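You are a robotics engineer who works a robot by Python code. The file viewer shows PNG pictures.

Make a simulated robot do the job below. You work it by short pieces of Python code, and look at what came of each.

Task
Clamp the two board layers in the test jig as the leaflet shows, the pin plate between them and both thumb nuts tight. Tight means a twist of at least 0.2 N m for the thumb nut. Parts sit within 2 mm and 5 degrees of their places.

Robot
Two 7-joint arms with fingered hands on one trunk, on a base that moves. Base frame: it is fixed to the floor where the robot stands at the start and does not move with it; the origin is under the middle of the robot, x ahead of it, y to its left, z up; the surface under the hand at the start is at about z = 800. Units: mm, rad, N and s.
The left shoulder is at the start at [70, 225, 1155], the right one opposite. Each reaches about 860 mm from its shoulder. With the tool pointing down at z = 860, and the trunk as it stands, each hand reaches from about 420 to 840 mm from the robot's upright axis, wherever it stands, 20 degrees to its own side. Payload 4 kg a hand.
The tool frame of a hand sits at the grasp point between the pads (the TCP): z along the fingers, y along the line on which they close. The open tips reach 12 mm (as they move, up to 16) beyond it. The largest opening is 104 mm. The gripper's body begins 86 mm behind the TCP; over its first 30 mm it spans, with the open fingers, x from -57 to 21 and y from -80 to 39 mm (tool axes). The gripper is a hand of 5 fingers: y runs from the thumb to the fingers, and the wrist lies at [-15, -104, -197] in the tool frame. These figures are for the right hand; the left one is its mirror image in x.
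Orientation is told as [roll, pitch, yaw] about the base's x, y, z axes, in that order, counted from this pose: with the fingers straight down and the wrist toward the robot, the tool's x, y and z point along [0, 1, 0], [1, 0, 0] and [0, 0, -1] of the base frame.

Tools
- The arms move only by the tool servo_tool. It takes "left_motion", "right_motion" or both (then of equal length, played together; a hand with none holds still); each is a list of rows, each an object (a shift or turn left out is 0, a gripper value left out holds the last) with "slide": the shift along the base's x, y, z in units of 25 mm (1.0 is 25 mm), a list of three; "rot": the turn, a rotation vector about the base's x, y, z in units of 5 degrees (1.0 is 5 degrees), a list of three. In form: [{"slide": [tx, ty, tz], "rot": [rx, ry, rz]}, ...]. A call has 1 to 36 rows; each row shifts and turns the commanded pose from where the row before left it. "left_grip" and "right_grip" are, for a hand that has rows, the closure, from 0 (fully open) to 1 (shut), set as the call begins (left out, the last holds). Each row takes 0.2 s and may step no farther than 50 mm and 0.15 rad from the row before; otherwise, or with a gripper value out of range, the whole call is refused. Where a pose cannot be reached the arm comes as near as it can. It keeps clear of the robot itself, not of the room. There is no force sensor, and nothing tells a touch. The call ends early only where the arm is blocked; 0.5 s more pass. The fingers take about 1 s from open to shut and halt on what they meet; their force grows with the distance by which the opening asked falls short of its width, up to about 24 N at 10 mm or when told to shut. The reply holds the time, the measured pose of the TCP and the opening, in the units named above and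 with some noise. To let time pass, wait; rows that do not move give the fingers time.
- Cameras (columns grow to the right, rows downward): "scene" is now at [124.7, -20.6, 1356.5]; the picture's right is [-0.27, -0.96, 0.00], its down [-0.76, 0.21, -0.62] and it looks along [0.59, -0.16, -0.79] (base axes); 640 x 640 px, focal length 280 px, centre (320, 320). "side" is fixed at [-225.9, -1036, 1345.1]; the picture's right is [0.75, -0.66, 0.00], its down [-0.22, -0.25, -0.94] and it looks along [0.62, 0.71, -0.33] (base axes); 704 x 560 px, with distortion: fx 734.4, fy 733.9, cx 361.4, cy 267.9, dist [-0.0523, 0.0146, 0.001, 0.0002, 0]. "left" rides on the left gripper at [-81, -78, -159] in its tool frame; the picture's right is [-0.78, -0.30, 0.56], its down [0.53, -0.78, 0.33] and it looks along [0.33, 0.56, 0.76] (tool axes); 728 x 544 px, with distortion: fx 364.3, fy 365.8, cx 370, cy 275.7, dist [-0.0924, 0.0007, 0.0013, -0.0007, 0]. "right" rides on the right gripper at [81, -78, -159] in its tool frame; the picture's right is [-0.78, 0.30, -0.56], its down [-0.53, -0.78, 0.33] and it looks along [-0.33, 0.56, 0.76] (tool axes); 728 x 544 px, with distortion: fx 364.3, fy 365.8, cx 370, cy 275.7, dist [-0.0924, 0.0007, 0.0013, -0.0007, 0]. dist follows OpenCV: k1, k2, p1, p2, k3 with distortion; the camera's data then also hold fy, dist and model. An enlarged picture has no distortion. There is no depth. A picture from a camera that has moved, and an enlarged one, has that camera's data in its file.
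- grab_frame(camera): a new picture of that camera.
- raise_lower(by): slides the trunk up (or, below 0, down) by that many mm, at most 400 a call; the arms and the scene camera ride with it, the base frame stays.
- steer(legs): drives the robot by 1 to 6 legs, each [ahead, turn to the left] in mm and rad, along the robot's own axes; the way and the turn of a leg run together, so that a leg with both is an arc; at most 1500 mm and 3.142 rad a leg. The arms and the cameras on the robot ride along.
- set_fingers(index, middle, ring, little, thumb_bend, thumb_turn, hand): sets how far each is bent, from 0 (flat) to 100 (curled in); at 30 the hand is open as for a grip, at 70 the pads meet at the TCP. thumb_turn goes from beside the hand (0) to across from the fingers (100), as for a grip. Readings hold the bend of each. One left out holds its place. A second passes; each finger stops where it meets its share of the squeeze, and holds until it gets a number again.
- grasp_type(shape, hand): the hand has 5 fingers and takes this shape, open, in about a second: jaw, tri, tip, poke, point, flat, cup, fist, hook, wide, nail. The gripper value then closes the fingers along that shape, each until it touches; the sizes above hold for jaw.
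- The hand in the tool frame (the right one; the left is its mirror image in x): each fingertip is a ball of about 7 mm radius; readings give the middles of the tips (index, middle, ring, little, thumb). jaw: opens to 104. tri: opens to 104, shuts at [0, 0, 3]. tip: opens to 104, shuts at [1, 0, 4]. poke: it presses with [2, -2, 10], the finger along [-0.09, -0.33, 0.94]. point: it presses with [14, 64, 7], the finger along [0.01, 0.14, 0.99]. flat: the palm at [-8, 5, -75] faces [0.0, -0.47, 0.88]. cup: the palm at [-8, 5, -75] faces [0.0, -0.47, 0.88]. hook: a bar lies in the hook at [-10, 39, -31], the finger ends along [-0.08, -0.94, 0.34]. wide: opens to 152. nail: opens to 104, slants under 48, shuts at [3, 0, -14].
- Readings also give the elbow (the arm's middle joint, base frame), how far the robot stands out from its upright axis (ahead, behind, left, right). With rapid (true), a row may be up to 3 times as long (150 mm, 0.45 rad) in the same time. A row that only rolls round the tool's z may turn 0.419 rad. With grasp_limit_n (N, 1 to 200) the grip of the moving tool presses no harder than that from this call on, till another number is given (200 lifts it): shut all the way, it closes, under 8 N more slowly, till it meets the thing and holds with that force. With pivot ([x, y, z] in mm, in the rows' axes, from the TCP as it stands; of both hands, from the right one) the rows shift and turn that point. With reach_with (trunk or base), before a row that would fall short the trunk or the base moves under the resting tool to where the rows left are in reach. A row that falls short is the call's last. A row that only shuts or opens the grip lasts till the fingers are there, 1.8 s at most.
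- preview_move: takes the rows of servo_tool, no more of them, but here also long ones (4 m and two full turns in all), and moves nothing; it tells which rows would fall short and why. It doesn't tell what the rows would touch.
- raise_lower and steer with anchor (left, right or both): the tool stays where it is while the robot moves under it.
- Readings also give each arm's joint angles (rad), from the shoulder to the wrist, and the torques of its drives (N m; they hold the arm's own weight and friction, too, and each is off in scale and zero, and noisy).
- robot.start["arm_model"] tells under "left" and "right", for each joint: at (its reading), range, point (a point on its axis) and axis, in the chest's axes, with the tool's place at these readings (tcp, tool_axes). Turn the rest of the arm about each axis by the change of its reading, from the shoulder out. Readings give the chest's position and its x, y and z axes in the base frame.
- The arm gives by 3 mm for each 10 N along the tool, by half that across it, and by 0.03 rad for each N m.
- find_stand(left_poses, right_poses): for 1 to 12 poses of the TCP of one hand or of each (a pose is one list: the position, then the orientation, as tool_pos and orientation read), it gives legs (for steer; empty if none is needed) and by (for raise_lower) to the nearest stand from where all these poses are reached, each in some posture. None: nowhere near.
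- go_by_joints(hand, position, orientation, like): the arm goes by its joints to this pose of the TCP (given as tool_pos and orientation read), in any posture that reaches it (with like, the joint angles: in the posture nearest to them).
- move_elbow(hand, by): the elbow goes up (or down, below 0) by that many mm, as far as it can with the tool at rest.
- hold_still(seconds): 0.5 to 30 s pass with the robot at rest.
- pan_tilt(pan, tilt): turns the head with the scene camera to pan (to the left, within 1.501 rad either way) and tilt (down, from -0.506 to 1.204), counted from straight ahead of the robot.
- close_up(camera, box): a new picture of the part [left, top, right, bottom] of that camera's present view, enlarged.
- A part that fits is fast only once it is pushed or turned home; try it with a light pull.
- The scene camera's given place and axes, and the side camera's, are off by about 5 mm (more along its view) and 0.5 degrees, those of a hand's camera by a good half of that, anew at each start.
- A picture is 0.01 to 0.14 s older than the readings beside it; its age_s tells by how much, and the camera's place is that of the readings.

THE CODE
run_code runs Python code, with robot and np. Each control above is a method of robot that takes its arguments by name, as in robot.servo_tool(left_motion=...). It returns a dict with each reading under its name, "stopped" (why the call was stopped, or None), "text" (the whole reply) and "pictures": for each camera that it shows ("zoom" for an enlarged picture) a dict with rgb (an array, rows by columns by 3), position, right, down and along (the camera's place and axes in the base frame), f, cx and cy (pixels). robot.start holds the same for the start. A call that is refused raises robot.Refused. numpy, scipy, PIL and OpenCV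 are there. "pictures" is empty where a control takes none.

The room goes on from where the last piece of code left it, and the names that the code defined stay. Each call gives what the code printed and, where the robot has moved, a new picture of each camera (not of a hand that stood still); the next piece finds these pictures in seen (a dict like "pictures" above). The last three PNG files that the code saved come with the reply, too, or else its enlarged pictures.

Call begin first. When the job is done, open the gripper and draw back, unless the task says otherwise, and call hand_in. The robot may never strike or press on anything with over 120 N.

Request:
begin()

```text
The code runs in /workdir/runs/start0.
clock: 0.0
left_tool_pos: [591.7, 153.2, 1109.3]
left_orientation: [-0.002, 0.0, 0.001]
left_width: 103.6
left_shape: jaw
left_bend: [30.0, 30.0, 30.0, 30.0, 30.0, 97.0]
left_fingertips: [[-6.2, 57.9, 2.8], [11.6, 58.3, 4.1], [27.5, 59.9, 0.5], [42.9, 57.0, -18.8], [-0.7, -59.3, 2.0]]
left_joint angles: [1.285, 0.424, -0.649, 1.724, 0.742, -1.967, 0.719]
left_joint torques: [17.35, -0.37, 5.25, 1.34, -0.6, 0.58, 0.08]
left_elbow: [365.2, 351.2, 1086.1]
right_tool_pos: [458.2, -316.3, 1131.7]
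right_orientation: [0.002, 0.001, 0.001]
right_width: 103.4
right_shape: jaw
right_bend: [30.0, 30.0, 30.0, 30.0, 30.0, 97.0]
right_fingertips: [[6.0, 58.7, 3.4], [-11.0, 59.5, 3.7], [-28.1, 58.5, 0.9], [-43.3, 57.1, -19.0], [0.2, -58.6, 2.2]]
right_joint angles: [-0.028, 2.131, 0.34, 2.115, 1.766, -1.012, 0.77]
right_joint torques: [6.63, 11.72, 7.84, -5.85, -0.46, 0.53, 0.15]
right_elbow: [91.1, -500.8, 1336.8]
trunk travel left (down, up): [-650.0, 290.0]
robot x, y, heading: [-0.8, 0.4, 0.0]
stands out: [667.0, 270.0, 427.0, 582.0]
chest position: [-0.2, 0.9, 1154.9]
chest axes: [[1.0, 0.0, -0.0002], [0.0, 1.0, 0.0001], [0.0002, -0.0001, 1.0]]
head pan, tilt: [-0.269, 0.908]
at 0 s; pictures: scene, right, left, side
```

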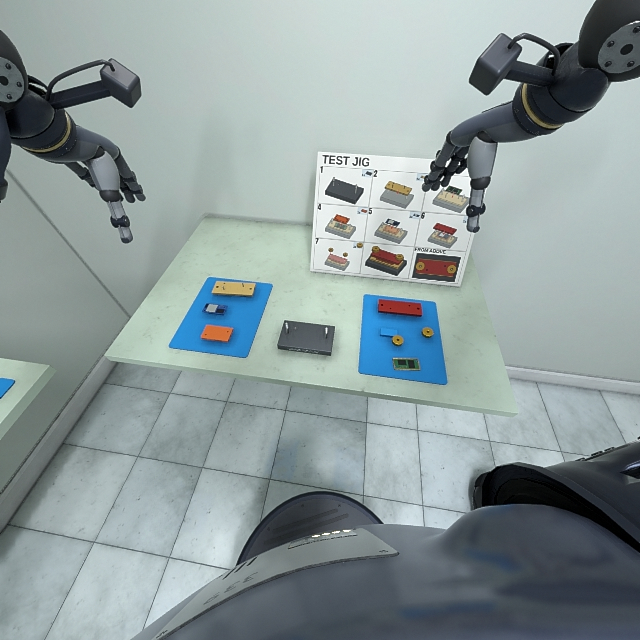

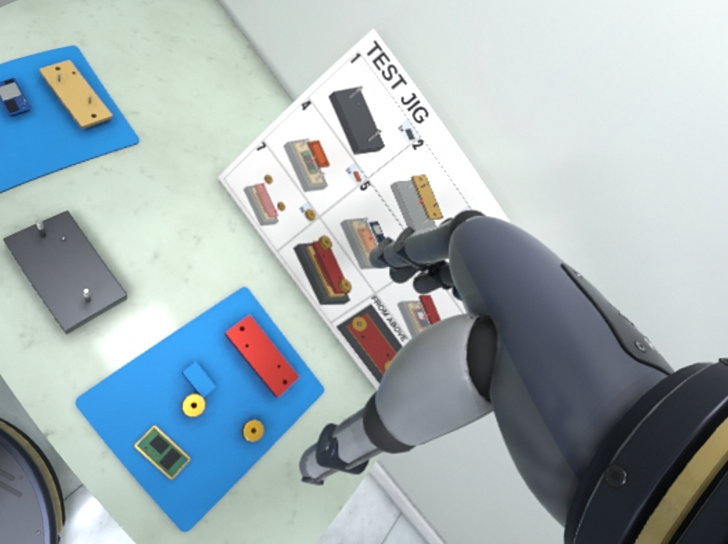

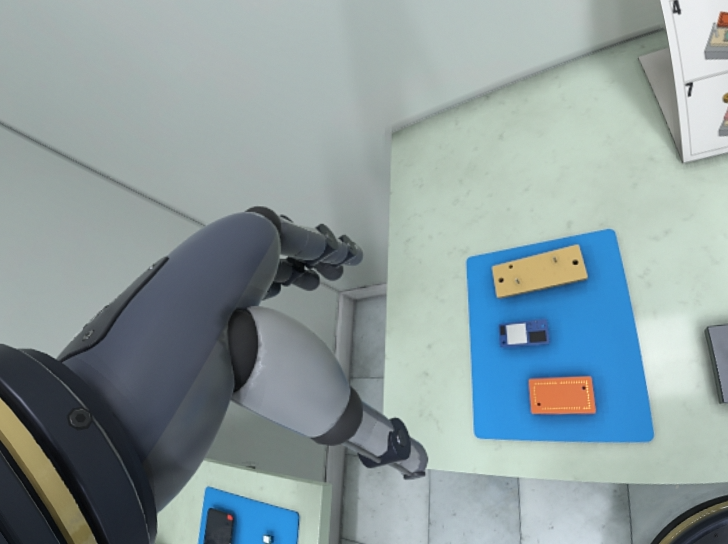

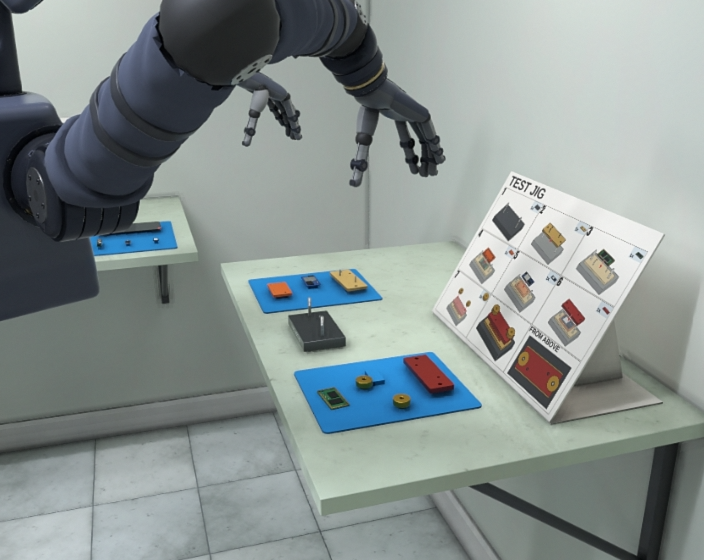

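```python
import numpy as np, cv2
from PIL import Image
def save(p,name):
    Image.fromarray(p['rgb'] if isinstance(p,dict) else p).save(name)
r=robot.close_up(camera='scene',box=[305,140,485,295])
print(r['text'])
print({k:(v if k!='rgb' else v.shape) for k,v in r['pictures']['zoom'].items()})
r=robot.close_up(camera='side',box=[425,160,680,430])
print(robot.start.keys())
print(robot.start['arm_model'])
```

```text
3.56 times; it has an f, cx and cy of its own
{'position': array([ 124.7,  -20.6, 1356.5]), 'right': array([-0.2655, -0.9641,  0.    ]), 'down': array([-0.76  ,  0.2093, -0.6153]), 'along': array([ 0.5932, -0.1634, -0.7883]), 'f': 995.1, 'cx': 53.3, 'cy': 684.4, 'age_s': 0.05, 'rgb': (640, 640, 3)}
dict_keys(['stopped', 'text', 'clock', 'left_tool_pos', 'left_orientation', 'left_width', 'left_shape', 'left_bend', 'left_fingertips', 'left_joint angles', 'left_joint torques', 'left_elbow', 'right_tool_pos', 'right_orientation', 'right_width', 'right_shape', 'right_bend', 'right_fingertips', 'right_joint angles', 'right_joint torques', 'right_elbow', 'trunk travel left (down, up)', 'robot x, y, heading', 'stands out', 'chest position', 'chest axes', 'head pan, tilt', 'pictures', 'arm_model'])
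{'left': {'at': [1.28543, 0.42412, -0.64856, 1.72508, 0.74229, -1.96664, 0.71855], 'range': [[-1.15192, 2.96706], [-0.40143, 2.56563], [-2.56563, 2.56563], [0.03491, 2.51327], [-2.86234, 2.86234], [-2.00713, 2.00713], [-3.00197, 3.00197]], 'point': [[69.8, 155.1, 0.1], [69.8, 225.1, 0.1], [156.4, 265.8, -25.3], [367.7, 349.9, -70.7], [418.4, 296.1, -1.6], [486.4, 168.1, 151.4], [519.5, 168.1, 107.5]], 'axis': [[0.0, -1.0, 0.0001], [0.2814, 0.0001, 0.9596], [-0.8746, -0.4115, 0.2565], [0.1447, -0.7264, -0.6719], [-0.3228, 0.6072, -0.726], [-0.5257, -0.7529, -0.396], [-0.6018, 0.0, 0.7987]], 'slides': [False, False, False, False, False, False, False], 'tcp': [590.9, 153.1, -45.8], 'tool_axes': [[-0.0002, 1.0, -0.0002], [1.0, 0.0002, -0.0001], [-0.0001, -0.0002, -1.0]]}, 'right': {'at': [-0.02862, 2.13052, 0.33947, 2.11482, 1.76558, -1.01229, 0.76917], 'range': [[-1.15192, 2.96706], [-0.40143, 2.56563], [-2.56563, 2.56563], [0.03491, 2.51327], [-2.86234, 2.86234], [-2.00713, 2.00713], [-3.00197, 3.00197]], 'point': [[69.8, -154.9, 0.1], [69.8, -224.9, 0.1], [71.3, -308.8, 52.6], [93.8, -501.0, 180.4], [183.8, -455.1, 186.5], [353.6, -330.8, 174.6], [386.7, -330.8, 130.7]], 'axis': [[0.0, -1.0, 0.0001], [-0.9996, 0.0, 0.0285], [0.0151, -0.8473, 0.5308], [-0.3101, 0.5008, 0.8081], [0.8055, 0.5899, -0.0565], [0.5555, -0.7184, 0.4188], [0.602, -0.0001, -0.7985]], 'slides': [False, False, False, False, False, False, False], 'tcp': [458.1, -315.8, -22.6], 'tool_axes': [[-0.0001, 1.0, -0.0002], [1.0, 0.0001, 0.0002], [0.0002, -0.0002, -1.0]]}}
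at 0 s; pictures: 002_zoom.png, 003_zoom.png
```

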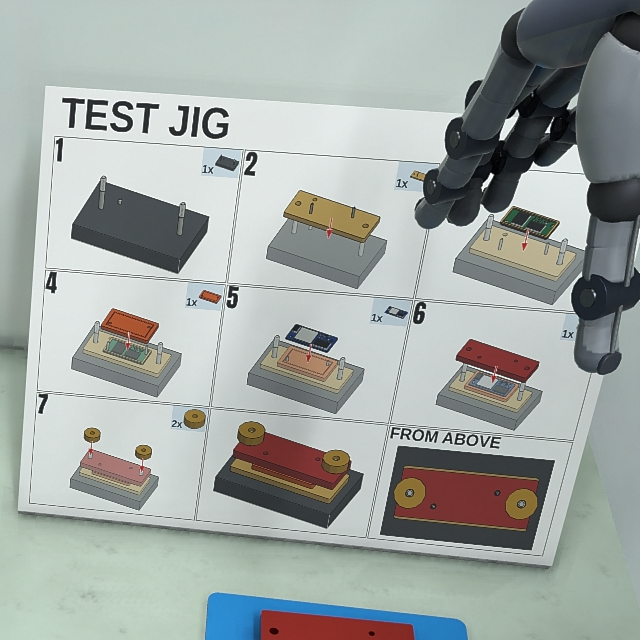

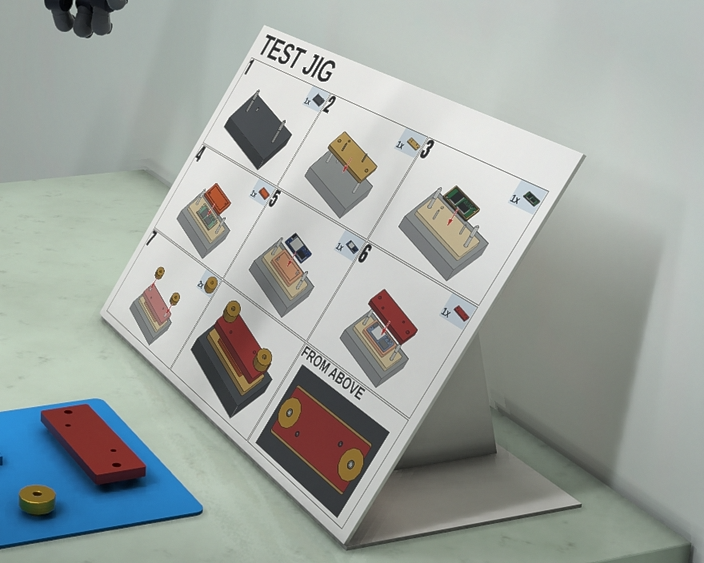

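```python
r=robot.close_up(camera='scene',box=[315,160,420,265])
r=robot.close_up(camera='scene',box=[370,165,475,270])
r=robot.close_up(camera='scene',box=[360,200,465,305])
```

```text
at 0 s; pictures: 004_zoom.png, 005_zoom.png, 006_zoom.png
```

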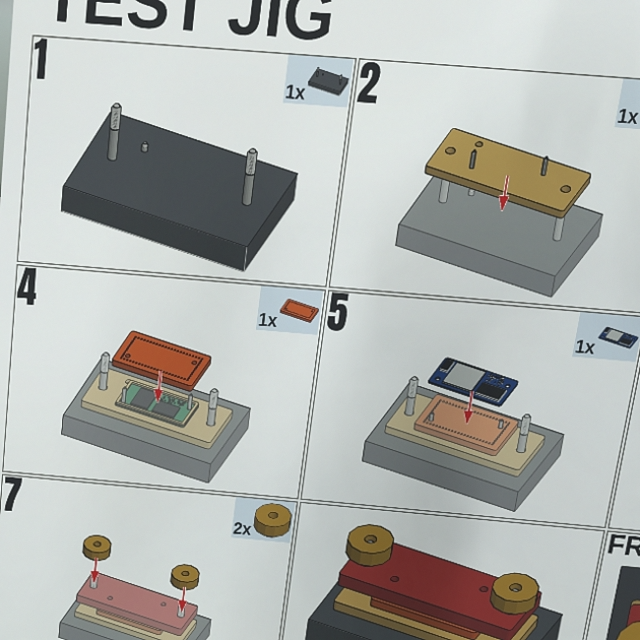

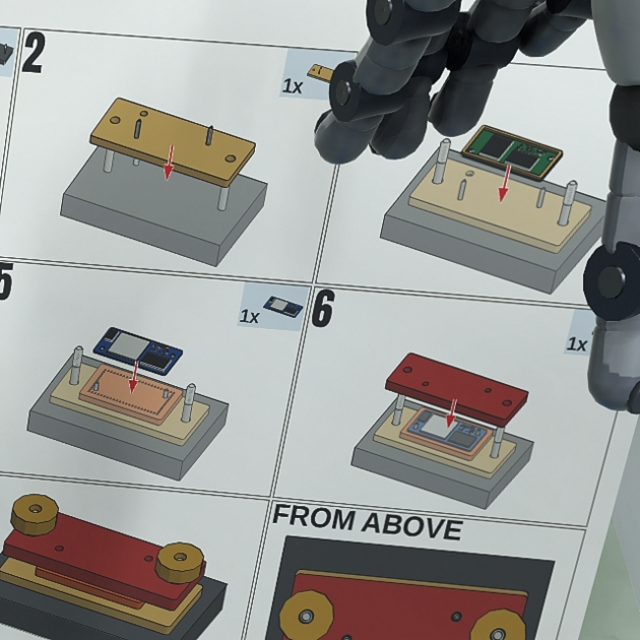

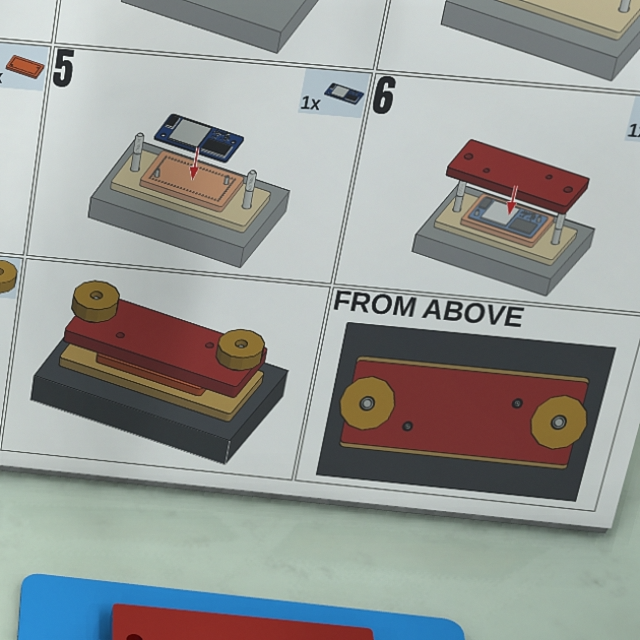

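```python
r=robot.close_up(camera='scene',box=[170,260,275,365])
r=robot.close_up(camera='scene',box=[255,285,360,390])
r=robot.close_up(camera='scene',box=[350,285,455,390])
```

```text
at 0 s; pictures: 007_zoom.png, 008_zoom.png, 009_zoom.png
```

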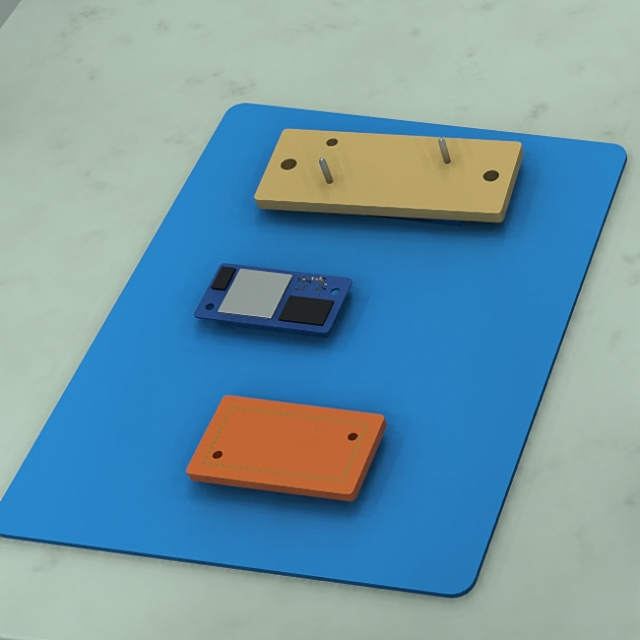

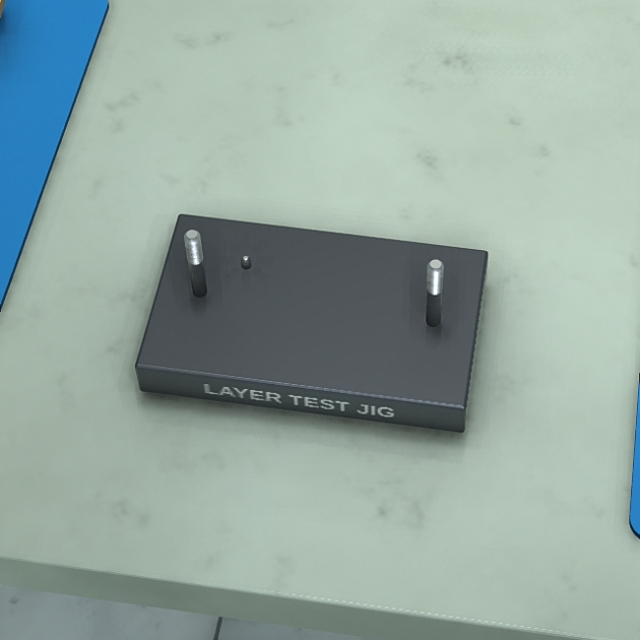

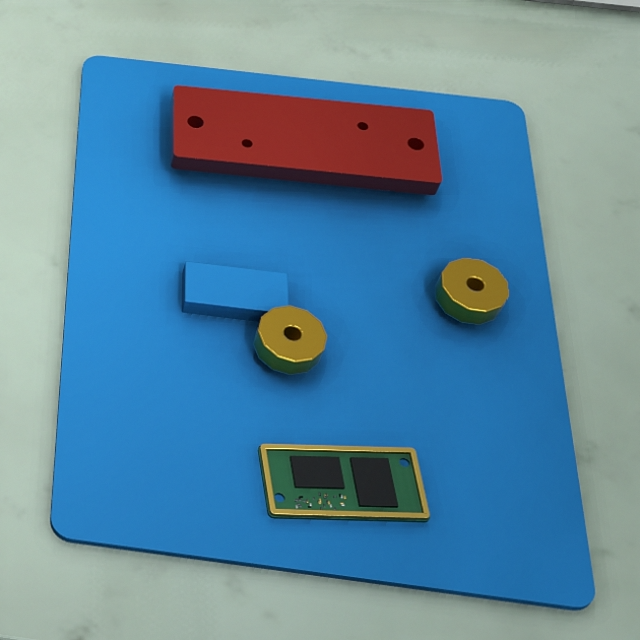

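```python
r=robot.close_up(camera='side',box=[285,335,485,445])
r=robot.close_up(camera='side',box=[245,255,385,360])
r=robot.close_up(camera='right',box=[120,340,290,490])
```

```text
at 0 s; pictures: 010_zoom.png, 011_zoom.png, 012_zoom.png
```

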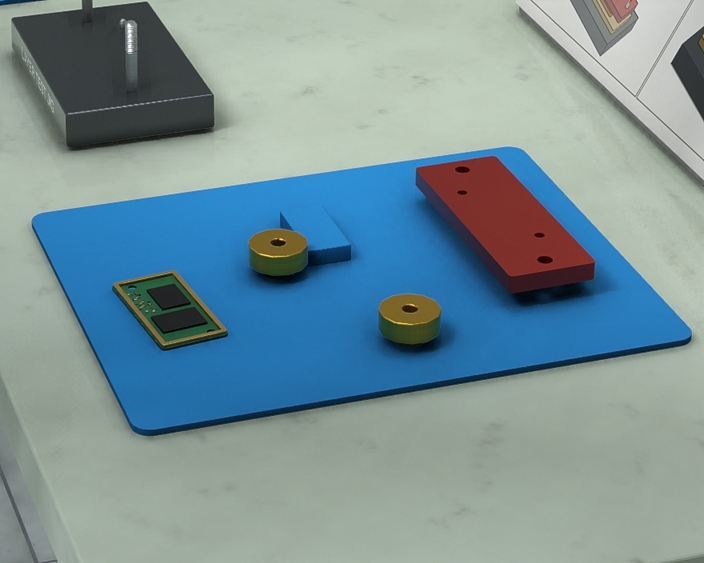

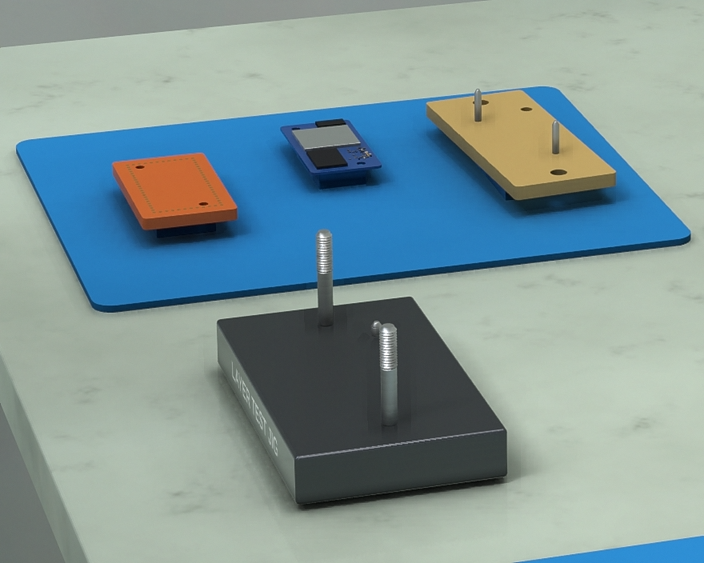

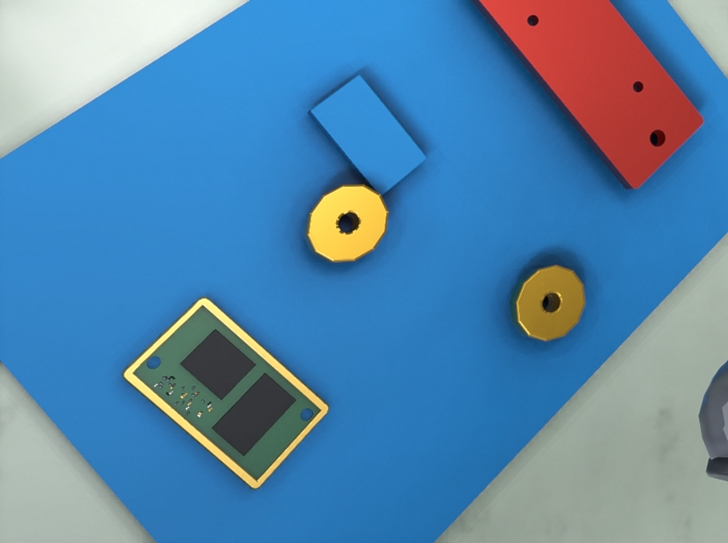

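```python
import time
from scipy.spatial.transform import Rotation as Rot
R0=np.array([[0,1,0],[1,0,0],[0,0,-1.]]).T
def Rtool(o): return Rot.from_euler('xyz',o).as_matrix()@R0
def ori(R): return Rot.from_matrix(R@R0.T).as_euler('xyz')
def ray(p,u,v):
    if 'dist' in p and p.get('dist') is not None:
        K=np.array([[p['f'],0,p['cx']],[0,p.get('fy',p['f']),p['cy']],[0,0,1]])
        x,y=cv2.undistortPoints(np.array([[[u,v]]],float),K,np.array(p['dist'],float))[0,0]
    else:
        x=(u-p['cx'])/p['f'];y=(v-p['cy'])/p.get('fy',p['f'])
    d=np.array(p['along'])+x*np.array(p['right'])+y*np.array(p['down'])
    return np.array(p['position'],float),d/np.linalg.norm(d)
def onz(p,u,v,z):
    o,d=ray(p,u,v); return o+d*(z-o[2])/d[2]
def proj(p,X):
    X=np.atleast_2d(X)-np.array(p['position'])
    c=np.stack([X@np.array(p['right']),X@np.array(p['down']),X@np.array(p['along'])],1)
    K=np.array([[p['f'],0,p['cx']],[0,p.get('fy',p['f']),p['cy']],[0,0,1]])
    dist=np.array(p['dist'],float) if p.get('dist') is not None else np.zeros(5)
    uv,_=cv2.projectPoints(c,np.zeros(3),np.zeros(3),K,dist)
    return uv[:,0].squeeze()
def tri(obs):
    A=np.zeros((3,3));b=np.zeros(3);rs=[]
    for p,u,v in obs:
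        o,d=ray(p,u,v);M=np.eye(3)-np.outer(d,d);A+=M;b+=M@o;rs.append((o,M))
    X=np.linalg.solve(A,b)
    return X,[round(float(np.linalg.norm(M@(X-o))),2) for o,M in rs]
np.set_printoptions(precision=2,suppress=True,linewidth=160)
S=robot.start['pictures']
for k,p in S.items(): print(k,{a:b for a,b in p.items() if a!='rgb'})
zs=robot.close_up(camera='scene',box=[255,285,360,390])['pictures']['zoom']
zd=robot.close_up(camera='side',box=[245,255,385,360])['pictures']['zoom']
zr=robot.close_up(camera='right',box=[0,200,170,340])['pictures']['zoom']
print(tri([(zs,192,235),(zd,324,233)]),tri([(zs,436,265),(zd,389,327)]))
print(tri([(zs,199,293),(zd,325,323)]),tri([(zs,433,323),(zd,390,422)]))
```

```text
scene {'position': array([ 124.7,  -20.6, 1356.5]), 'right': array([-0.27, -0.96,  0.  ]), 'down': array([-0.76,  0.21, -0.62]), 'along': array([ 0.59, -0.16, -0.79]), 'f': 279.9, 'cx': 320.0, 'cy': 320.0, 'age_s': 0.05}
right {'position': array([ 379.7, -235.9, 1291.1]), 'right': array([ 0.29, -0.78,  0.56]), 'down': array([-0.78, -0.53, -0.33]), 'along': array([ 0.56, -0.34, -0.76]), 'f': 364.3, 'cx': 370.0, 'cy': 275.7, 'fy': 365.8, 'dist': array([-0.09,  0.  ,  0.  , -0.  ,  0.  ]), 'model': 'radial', 'age_s': 0.046}
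left {'position': array([ 515.5,   71.5, 1268.5]), 'right': array([-0.29, -0.78, -0.56]), 'down': array([-0.78,  0.53, -0.33]), 'along': array([ 0.56,  0.34, -0.76]), 'f': 364.3, 'cx': 370.0, 'cy': 275.7, 'fy': 365.8, 'dist': array([-0.09,  0.  ,  0.  , -0.  ,  0.  ]), 'model': 'radial', 'age_s': 0.033}
side {'position': array([ -225.9, -1036. ,  1345.1]), 'right': array([ 0.75, -0.66,  0.  ]), 'down': array([-0.22, -0.25, -0.94]), 'along': array([ 0.62,  0.71, -0.33]), 'f': 734.4, 'cx': 361.4, 'cy': 267.9, 'fy': 733.9, 'dist': array([-0.05,  0.01,  0.  ,  0.  ,  0.  ]), 'model': 'radial', 'age_s': 0.09}
(array([515.88, -49.57, 851.42]), [0.66, 0.66]) (array([ 478.67, -133.32,  852.02]), [1.18, 1.18])
(array([515.35, -48.85, 815.9 ]), [1.14, 1.14]) (array([ 478.14, -132.7 ,  816.44]), [1.81, 1.81])
at 0 s; pictures: 013_zoom.png, 014_zoom.png, 015_zoom.png
```

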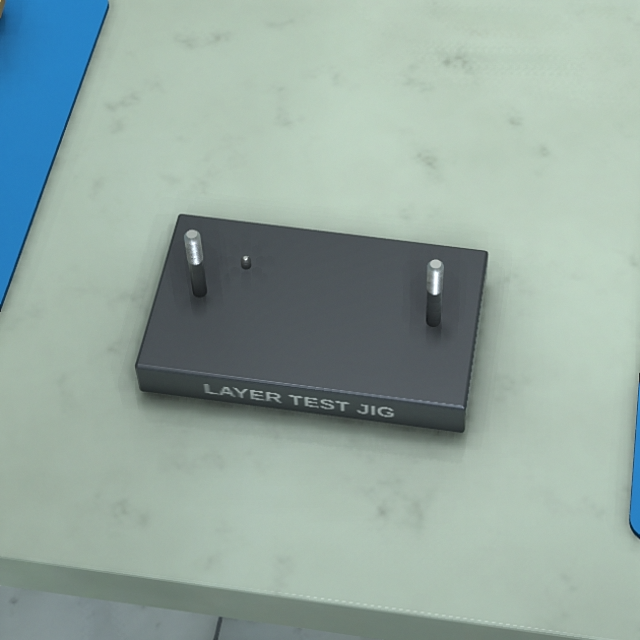

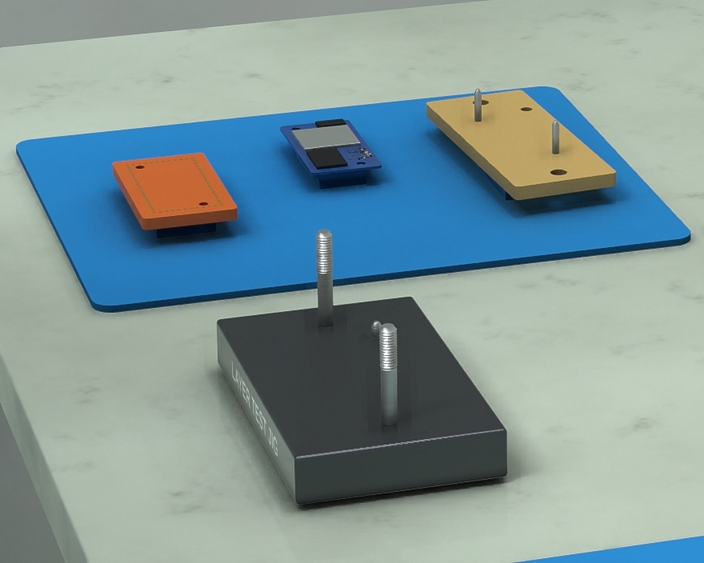

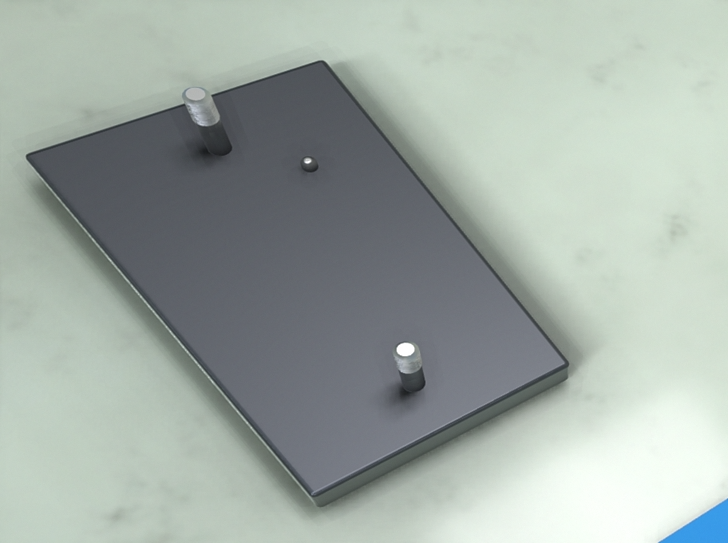

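```python
last={}
def upd(r):
    global last
    last=r
    if r.get('stopped'): print('STOPPED',r['stopped'])
    return r
def pose(h,r=None):
    r=r or last
    return np.array(r[h+'_tool_pos'],float),Rtool(r[h+'_orientation'])
last=robot.start
cmd={h:list(pose(h)) for h in('left','right')}
def mkrows(dp,rv,step=25,astep=0.12,n=None):
    dp=np.array(dp,float);rv=np.array(rv,float)
    n=n or max(1,int(np.ceil(max(np.linalg.norm(dp)/step,np.linalg.norm(rv)/astep))))
    return [{'slide':list(dp/n/25),'rot':list(np.degrees(rv)/n/5)} for _ in range(n)]
r=robot.preview_move(right_motion=mkrows([-60,-110,-60],[0,0,0]))
print(r['text'])
r=upd(robot.servo_tool(right_motion=mkrows([-60,-110,-60],[0,0,0])))
print(r['text'])
```

```text
every row is in reach
right fingertips at the last pose, as now bent (base frame): [[456.0, -420.0, 1069.0], [457.0, -437.0, 1068.0], [457.0, -454.0, 1072.0], [455.0, -469.0, 1091.0], [339.0, -426.0, 1070.0]]
clock: 1.9
left_tool_pos: [592.0, 153.2, 1109.0]
left_orientation: [-0.002, 0.0, 0.001]
left_width: 103.6
left_shape: jaw
left_bend: [30.0, 30.0, 30.0, 30.0, 30.0, 97.0]
left_fingertips: [[-6.2, 57.9, 2.8], [11.6, 58.3, 4.1], [27.5, 59.9, 0.5], [42.9, 57.0, -18.8], [-0.7, -59.3, 2.0]]
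left_joint angles: [1.285, 0.424, -0.649, 1.724, 0.742, -1.967, 0.719]
left_joint torques: [17.67, -0.46, 5.24, 1.3, -0.61, 0.58, 0.06]
left_elbow: [365.2, 351.2, 1086.1]
right_tool_pos: [398.8, -425.4, 1073.5]
right_orientation: [0.002, 0.001, 0.001]
right_width: 103.4
right_shape: jaw
right_bend: [30.0, 30.0, 30.0, 30.0, 30.0, 97.0]
right_fingertips: [[6.0, 58.7, 3.4], [-11.0, 59.5, 3.7], [-28.1, 58.5, 0.9], [-43.3, 57.1, -19.0], [0.2, -58.6, 2.2]]
right_joint angles: [0.785, 1.97, -0.571, 2.178, 1.691, -1.014, 0.429]
right_joint torques: [2.28, 10.67, 9.09, -3.33, -0.41, 0.58, 0.17]
right_elbow: [-2.3, -533.5, 1251.1]
right joints allow a turn about the tool's z of: [2.793, -1.745]
trunk travel left (down, up): [-650.0, 290.0]
robot x, y, heading: [-0.8, 0.4, 0.0]
stands out: [668.0, 270.0, 427.0, 607.0]
chest position: [-0.1, 1.1, 1154.9]
chest axes: [[1.0, 0.0001, -0.0003], [-0.0001, 1.0, -0.0001], [0.0003, 0.0001, 1.0]]
head pan, tilt: [-0.269, 0.908]
at 2 s; pictures: scene, right, side
```

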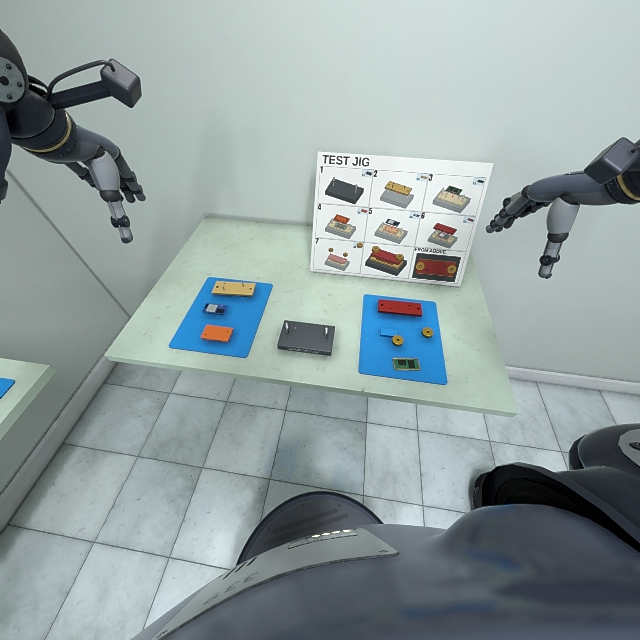

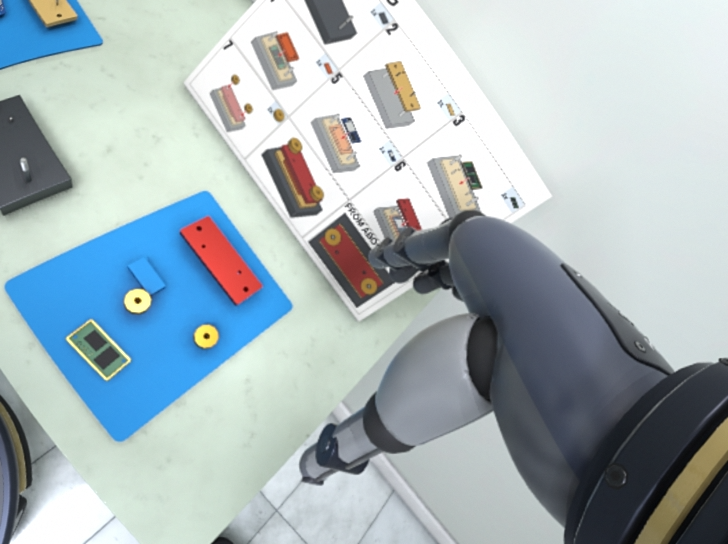

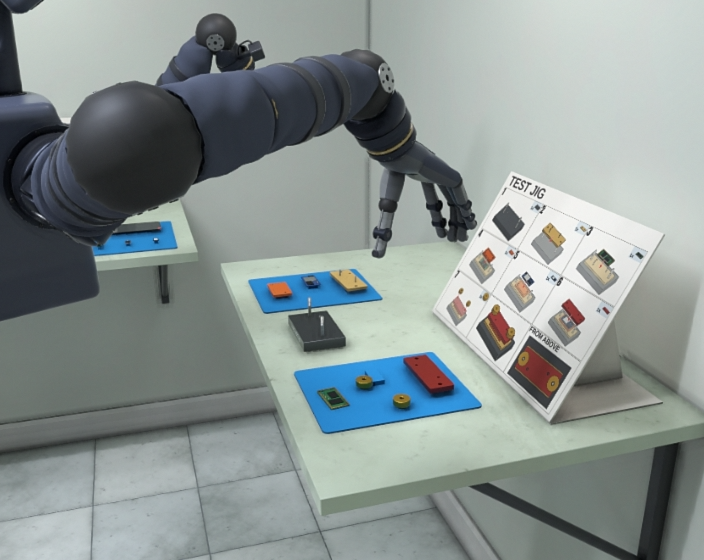

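```python
def zoom(cam,u,v,w=None):
    W,H={'scene':(640,640),'side':(704,560)}.get(cam,(728,544))
    w=w or W/6; h=w*H/W
    u=min(max(u,w/2),W-w/2); v=min(max(v,h/2),H-h/2)
    return robot.close_up(camera=cam,box=[float(u-w/2),float(v-h/2),float(u+w/2),float(v+h/2)])['pictures']['zoom']
def rotimg(a,ang,s=1.0):
    H,W=a.shape[:2]
    M=cv2.getRotationMatrix2D((W/2,H/2),ang,s)
    return cv2.warpAffine(a,M,(W,H),flags=cv2.INTER_CUBIC)
a=zoom('right',460,182); b=zoom('right',338,140); c=zoom('right',277,58)
save(rotimg(a['rgb'],55,1.4),'a.png');save(rotimg(b['rgb'],55,1.4),'b.png');save(rotimg(c['rgb'],55,1.4),'c.png')
```

```text
at 2 s; pictures: a.png, b.png, c.png
```

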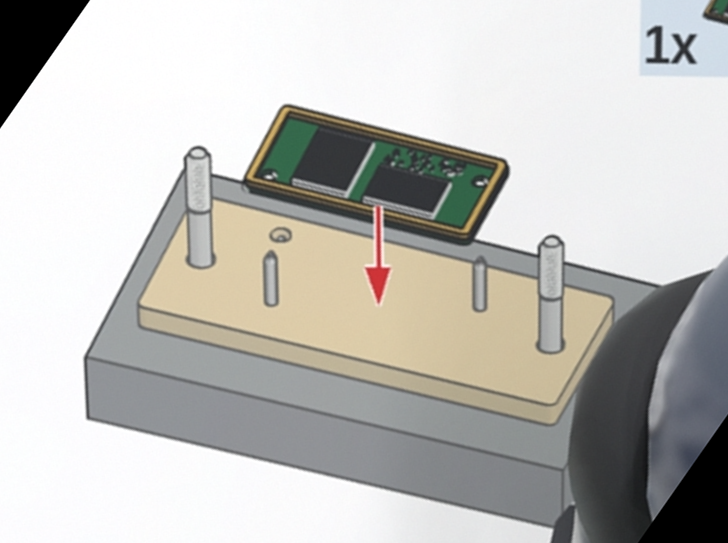

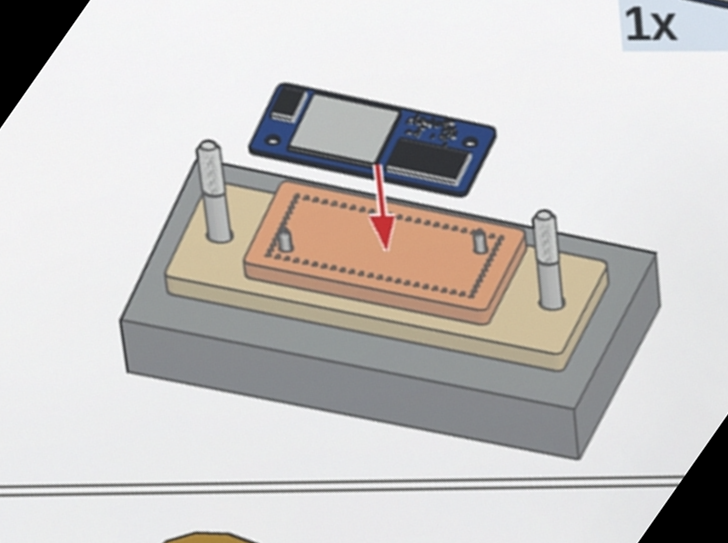

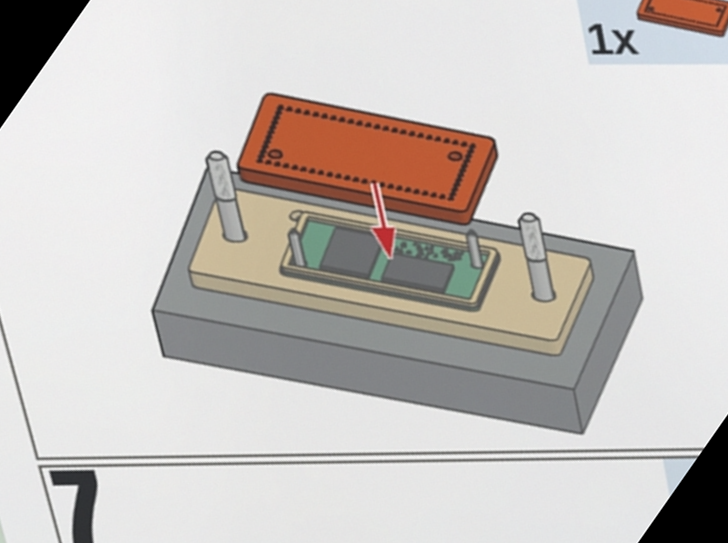

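```python
P=[];C=[]
for i in range(6):
    r=upd(robot.hold_still(seconds=0.5))
    P.append(r['right_tool_pos']+r['right_orientation'] if isinstance(r['right_tool_pos'],list) else np.r_[r['right_tool_pos'],r['right_orientation']])
    g=robot.grab_frame(camera='right')
    p=g['pictures']['right']; C.append(np.r_[p['position'],p['along']*1000,p['right']*1000])
np.set_printoptions(precision=3)
print(np.array(P));print(np.array(C)); print(g.keys())
a=zoom('right',397,213); b=zoom('right',395,95); c=zoom('right',345,258)
save(rotimg(a['rgb'],55,1.3),'a.png');save(rotimg(b['rgb'],55,1.3),'b.png');save(rotimg(c['rgb'],55,1.1),'c.png')
```

```text
[[ 398.6   -425.3   1073.4      0.002    0.001    0.001]
 [ 398.6   -425.3   1073.3      0.002    0.001    0.001]
 [ 398.7   -425.3   1073.4      0.002    0.001    0.001]
 [ 398.7   -425.3   1073.4      0.002    0.001    0.001]
 [ 398.6   -425.3   1073.4      0.002    0.001    0.001]
 [ 398.6   -425.3   1073.4      0.002    0.001    0.001]]
[[ 320.  -345.9 1233.   555.5 -333.5 -761.7  297.6 -775.5  556.7]
 [ 320.  -345.9 1233.   555.4 -333.4 -761.8  297.7 -775.7  556.6]
 [ 320.  -345.9 1233.   555.5 -333.4 -761.8  297.7 -775.7  556.5]
 [ 320.  -345.9 1233.   555.5 -333.4 -761.7  297.6 -775.6  556.6]
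 [ 320.  -345.9 1233.   555.5 -333.5 -761.7  297.6 -775.6  556.6]
 [ 320.  -345.9 1233.   555.5 -333.5 -761.7  297.6 -775.6  556.6]]
dict_keys(['stopped', 'text', 'taken', 'pictures'])
at 5 s; pictures: scene, side, a.png, b.png, c.png
```

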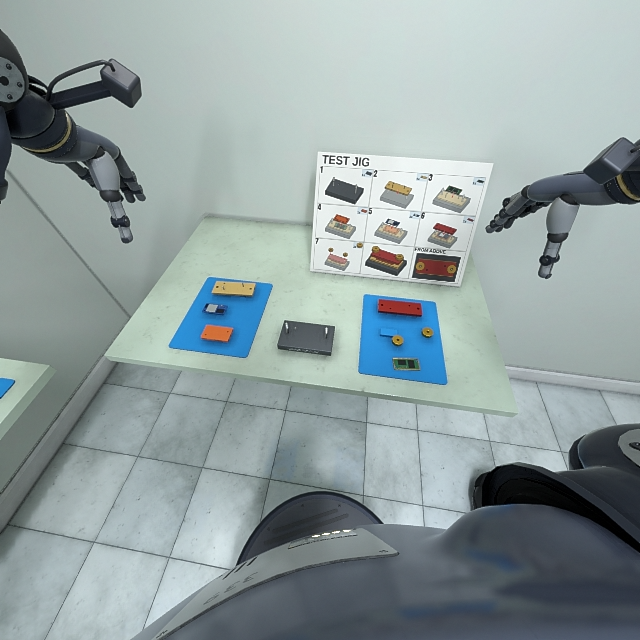

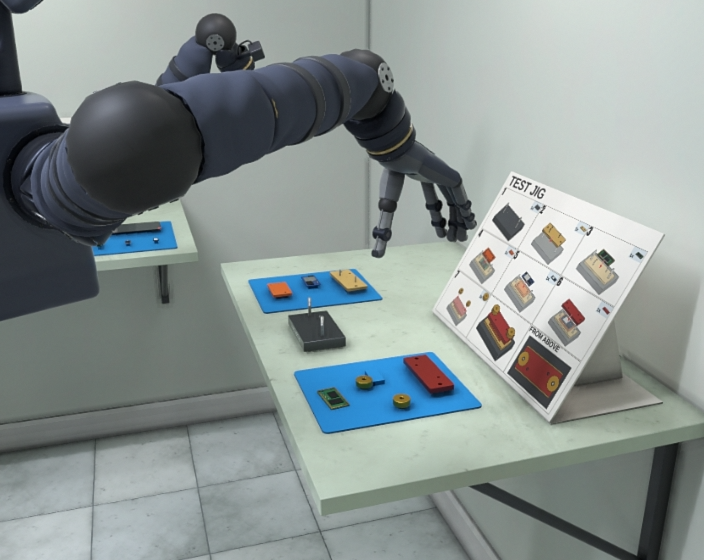

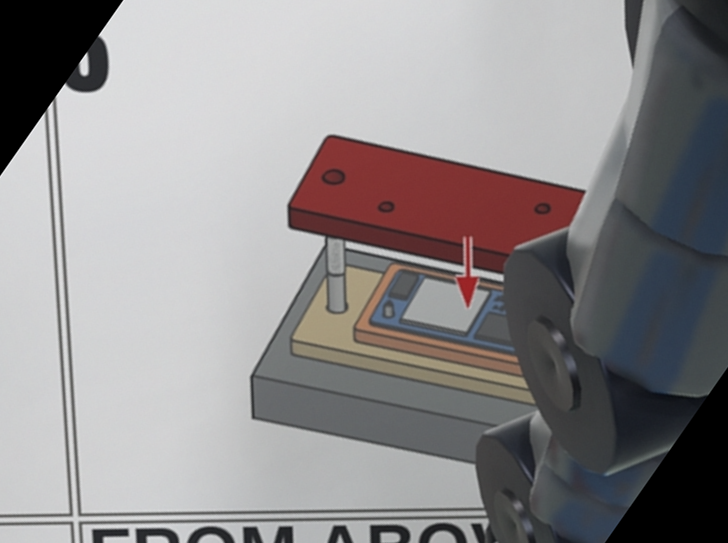

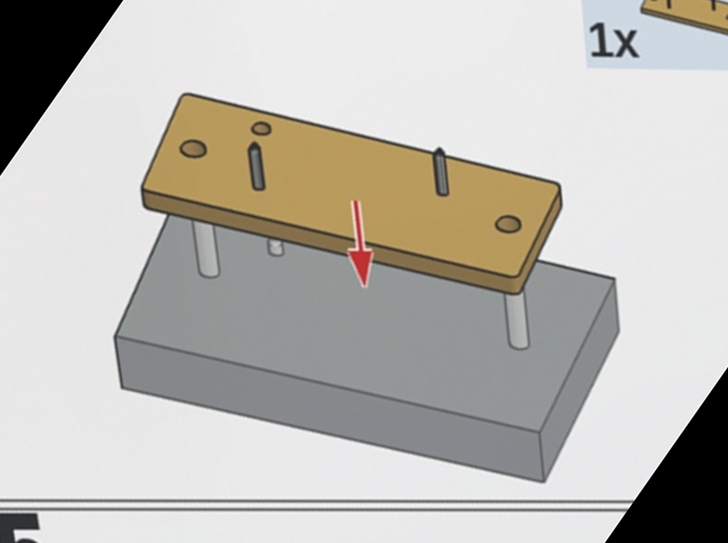

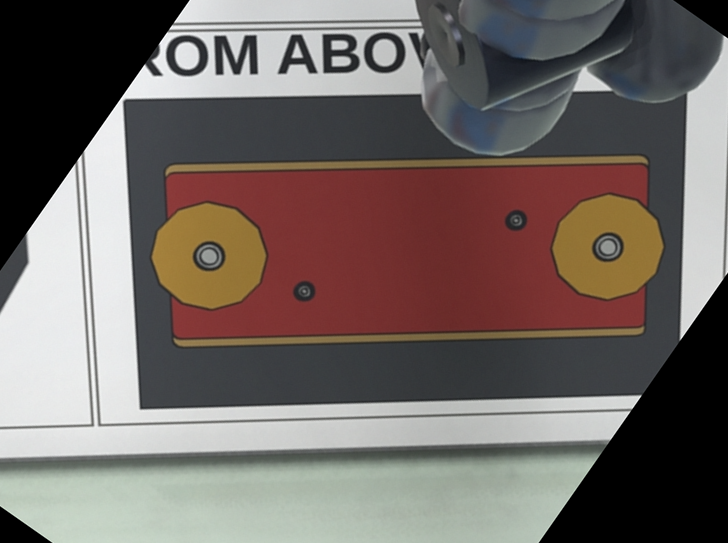

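```python
np.set_printoptions(precision=2)
sc=S['scene']
for n,(u,v,z) in dict(tan=(234,288,815),blue=(214,309,811),orange=(217,332,813),red=(400,306,817),nut1=(398,339,819),nut2=(428,330,819),green=(406,364,804),riser=(388,331,809),
   tblFL=(105,356,800),tblFR=(517,412,800),tblBL=(206,214,800),leafBL=(310,271,800),leafBR=(461,287,800)).items():
    print(n,onz(sc,u,v,z))
print('leaf top',tri([(sc,318,152),(S['side'],513,172)]),tri([(seen['scene'],494,163),(S['side'],664,234)]))
def Ryaw(deg,roll=0,pitch=0): return Rtool(np.radians([roll,pitch,deg]))
def delta(h,pos,R):
    p,Rc=pose(h)
    return np.array(pos,float)-p,Rot.from_matrix(R@Rc.T).as_rotvec()
def prev(h,pos,R):
    dp,rv=delta(h,pos,R)
    t=robot.preview_move(**{h+'_motion':mkrows(dp,rv,step=40,astep=0.14)})['text']
    return t
for pos,y in [((497,-91,830),-24),((497,-91,830),60),((497,-91,830),-100),((370,-250,810),-20),((370,-250,810),155)]:
    print('right',pos,y,prev('right',pos,Ryaw(y)))
for pos,y in [((497,-91,830),-24),((497,-91,830),-100),((497,-91,830),50),((650,30,815),-20),((550,60,815),-20)]:
    print('left',pos,y,prev('left',pos,Ryaw(y)))
```

```text
tan [699.17  61.53 815.  ]
blue [641.28 117.53 811.  ]
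orange [563.89 113.06 813.  ]
red [ 520.2  -340.67  817.  ]
nut1 [ 427.5  -291.18  819.  ]
nut2 [ 432.23 -370.8   819.  ]
green [ 369.51 -286.99  804.  ]
riser [ 460.84 -283.    809.  ]
tblFL [573.39 366.94 800.  ]
tblFR [ 212.64 -454.97  800.  ]
tblBL [1116.02  129.73  800.  ]
leafBL [ 726.29 -156.    800.  ]
leafBR [ 551.59 -544.43  800.  ]
leaf top (array([ 865.2 , -219.33, 1061.15]), [0.21, 0.21]) (array([ 690.99, -603.82, 1063.39]), [0.57, 0.57])
right (497, -91, 830) -24 every row is in reach
right fingertips at the last pose, as now bent (base frame): [[552.0, -109.0, 826.0], [546.0, -125.0, 825.0], [539.0, -141.0, 829.0], [531.0, -154.0, 848.0], [442.0, -67.0, 827.0]]
right (497, -91, 830) 60 every row is in reach
right fingertips at the last pose, as now bent (base frame): [[520.0, -38.0, 826.0], [535.0, -46.0, 825.0], [550.0, -54.0, 829.0], [562.0, -63.0, 848.0], [467.0, -142.0, 827.0]]
right (497, -91, 830) -100 every row is in reach
right fingertips at the last pose, as now bent (base frame): [[493.0, -150.0, 826.0], [476.0, -148.0, 825.0], [459.0, -145.0, 829.0], [445.0, -140.0, 848.0], [507.0, -34.0, 827.0]]
right (370, -250, 810) -20 right hand would fall short: row 5, 6, 7, 8 (row 5: joint 4 at its end (1 is at the shoulder); short by 38.0 mm and 0.035 rad; another posture of the arm reaches the last pose; with reach_with the robot looks for a place from which the rows are in reach)
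right fingertips at the last pose, as now bent (base frame): [[426.0, -265.0, 806.0], [421.0, -281.0, 805.0], [415.0, -297.0, 809.0], [408.0, -310.0, 828.0], [314.0, -230.0, 807.0]]
right (370, -250, 810) 155 every row is in reach
right fingertips at the last pose, as now bent (base frame): [[315.0, -231.0, 805.0], [321.0, -215.0, 804.0], [329.0, -199.0, 808.0], [337.0, -187.0, 827.0], [424.0, -275.0, 806.0]]
left (497, -91, 830) -24 every row is in reach
left fingertips at the last pose, as now bent (base frame): [[547.0, -120.0, 827.0], [554.0, -105.0, 826.0], [562.0, -90.0, 830.0], [566.0, -75.0, 849.0], [442.0, -67.0, 828.0]]
left (497, -91, 830) -100 every row is in reach
left fingertips at the last pose, as now bent (base frame): [[480.0, -147.0, 826.0], [497.0, -151.0, 826.0], [513.0, -155.0, 830.0], [528.0, -155.0, 849.0], [507.0, -33.0, 828.0]]
left (497, -91, 830) 50 every row is in reach
left fingertips at the last pose, as now bent (base frame): [[538.0, -51.0, 827.0], [526.0, -39.0, 826.0], [513.0, -27.0, 830.0], [500.0, -20.0, 849.0], [458.0, -136.0, 828.0]]
left (650, 30, 815) -20 every row is in reach
left fingertips at the last pose, as now bent (base frame): [[702.0, 4.0, 812.0], [709.0, 20.0, 811.0], [716.0, 35.0, 815.0], [718.0, 50.0, 834.0], [594.0, 50.0, 813.0]]
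left (550, 60, 815) -20 every row is in reach
left fingertips at the last pose, as now bent (base frame): [[602.0, 35.0, 812.0], [609.0, 50.0, 811.0], [615.0, 66.0, 815.0], [618.0, 81.0, 834.0], [494.0, 80.0, 813.0]]
at 5 s; pictures: scene, side
```

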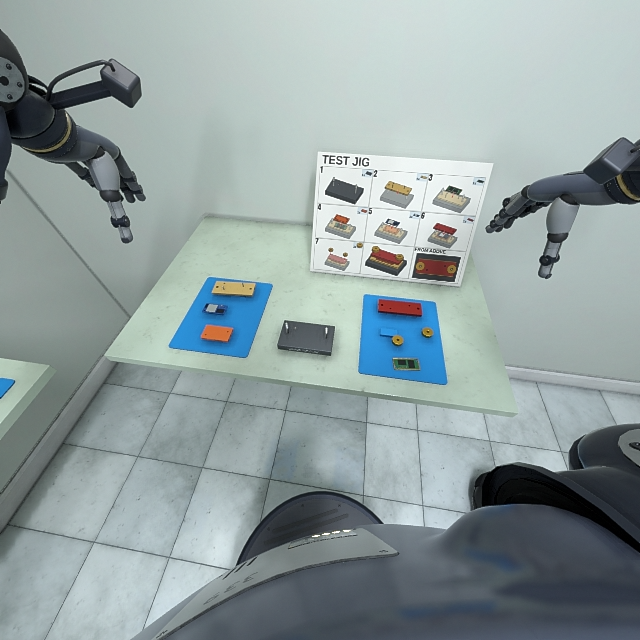

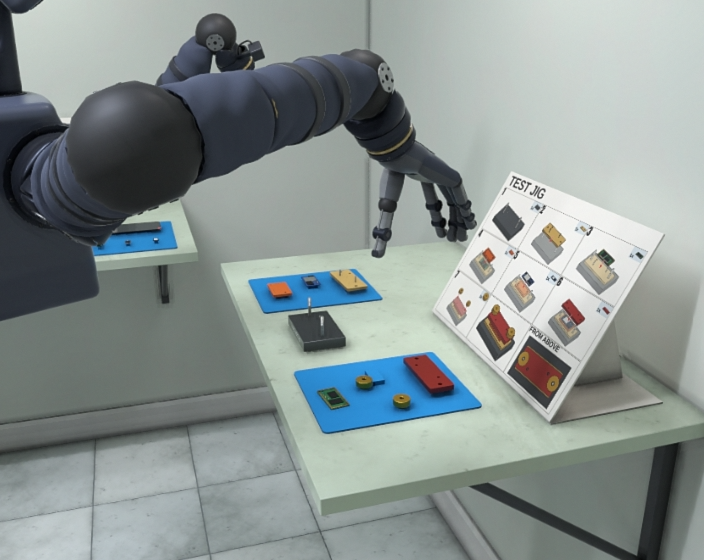

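```python
def moveto(h,pos,R,step=25,astep=0.12,fix=0,tol=0.3,**kw):
    dp,rv=delta(h,pos,R)
    rows=mkrows(dp,rv,step,astep)
    r=None
    for i in range(0,len(rows),36):
        r=upd(robot.servo_tool(**{h+'_motion':rows[i:i+36]},**kw))
        if r['stopped']: return r
    for i in range(fix):
        dp,rv=delta(h,pos,R)
        if np.linalg.norm(dp)<tol and np.linalg.norm(rv)<0.003: break
        r=upd(robot.servo_tool(**{h+'_motion':mkrows(dp,rv)}))
    return r
def st(h):
    r=last
    print(h,np.array(r[h+'_tool_pos']),np.degrees(r[h+'_orientation']),'w',r[h+'_width'],'q',np.array(r[h+'_joint angles']),'t',r['clock'])
r=moveto('left',[620,160,930],Ryaw(-20)); st('left')
L1=r['pictures']['left']
for n,X in dict(tan=[699,61,815],blue=[641,117,811],orange=[564,113,813]).items():
    u,v=proj(L1,X); print(n,u,v)
    z=zoom('left',u,v,200 if n=='tan' else 140); save(z,n+'.png')
```

```text
left [618.9 161.1 926.1] [  0.     0.23 -19.82] w 103.9 q [ 0.95  0.58 -0.75  1.68  0.81 -1.42  0.38] t 6.9
Traceback (most recent call last):
  File "code10", line 18, in <module>
    L1=r['pictures']['left']
       ~~~~~~~~~~~~~^^^^^^^^
KeyError: 'left'
at 7 s; pictures: scene, left, side
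```

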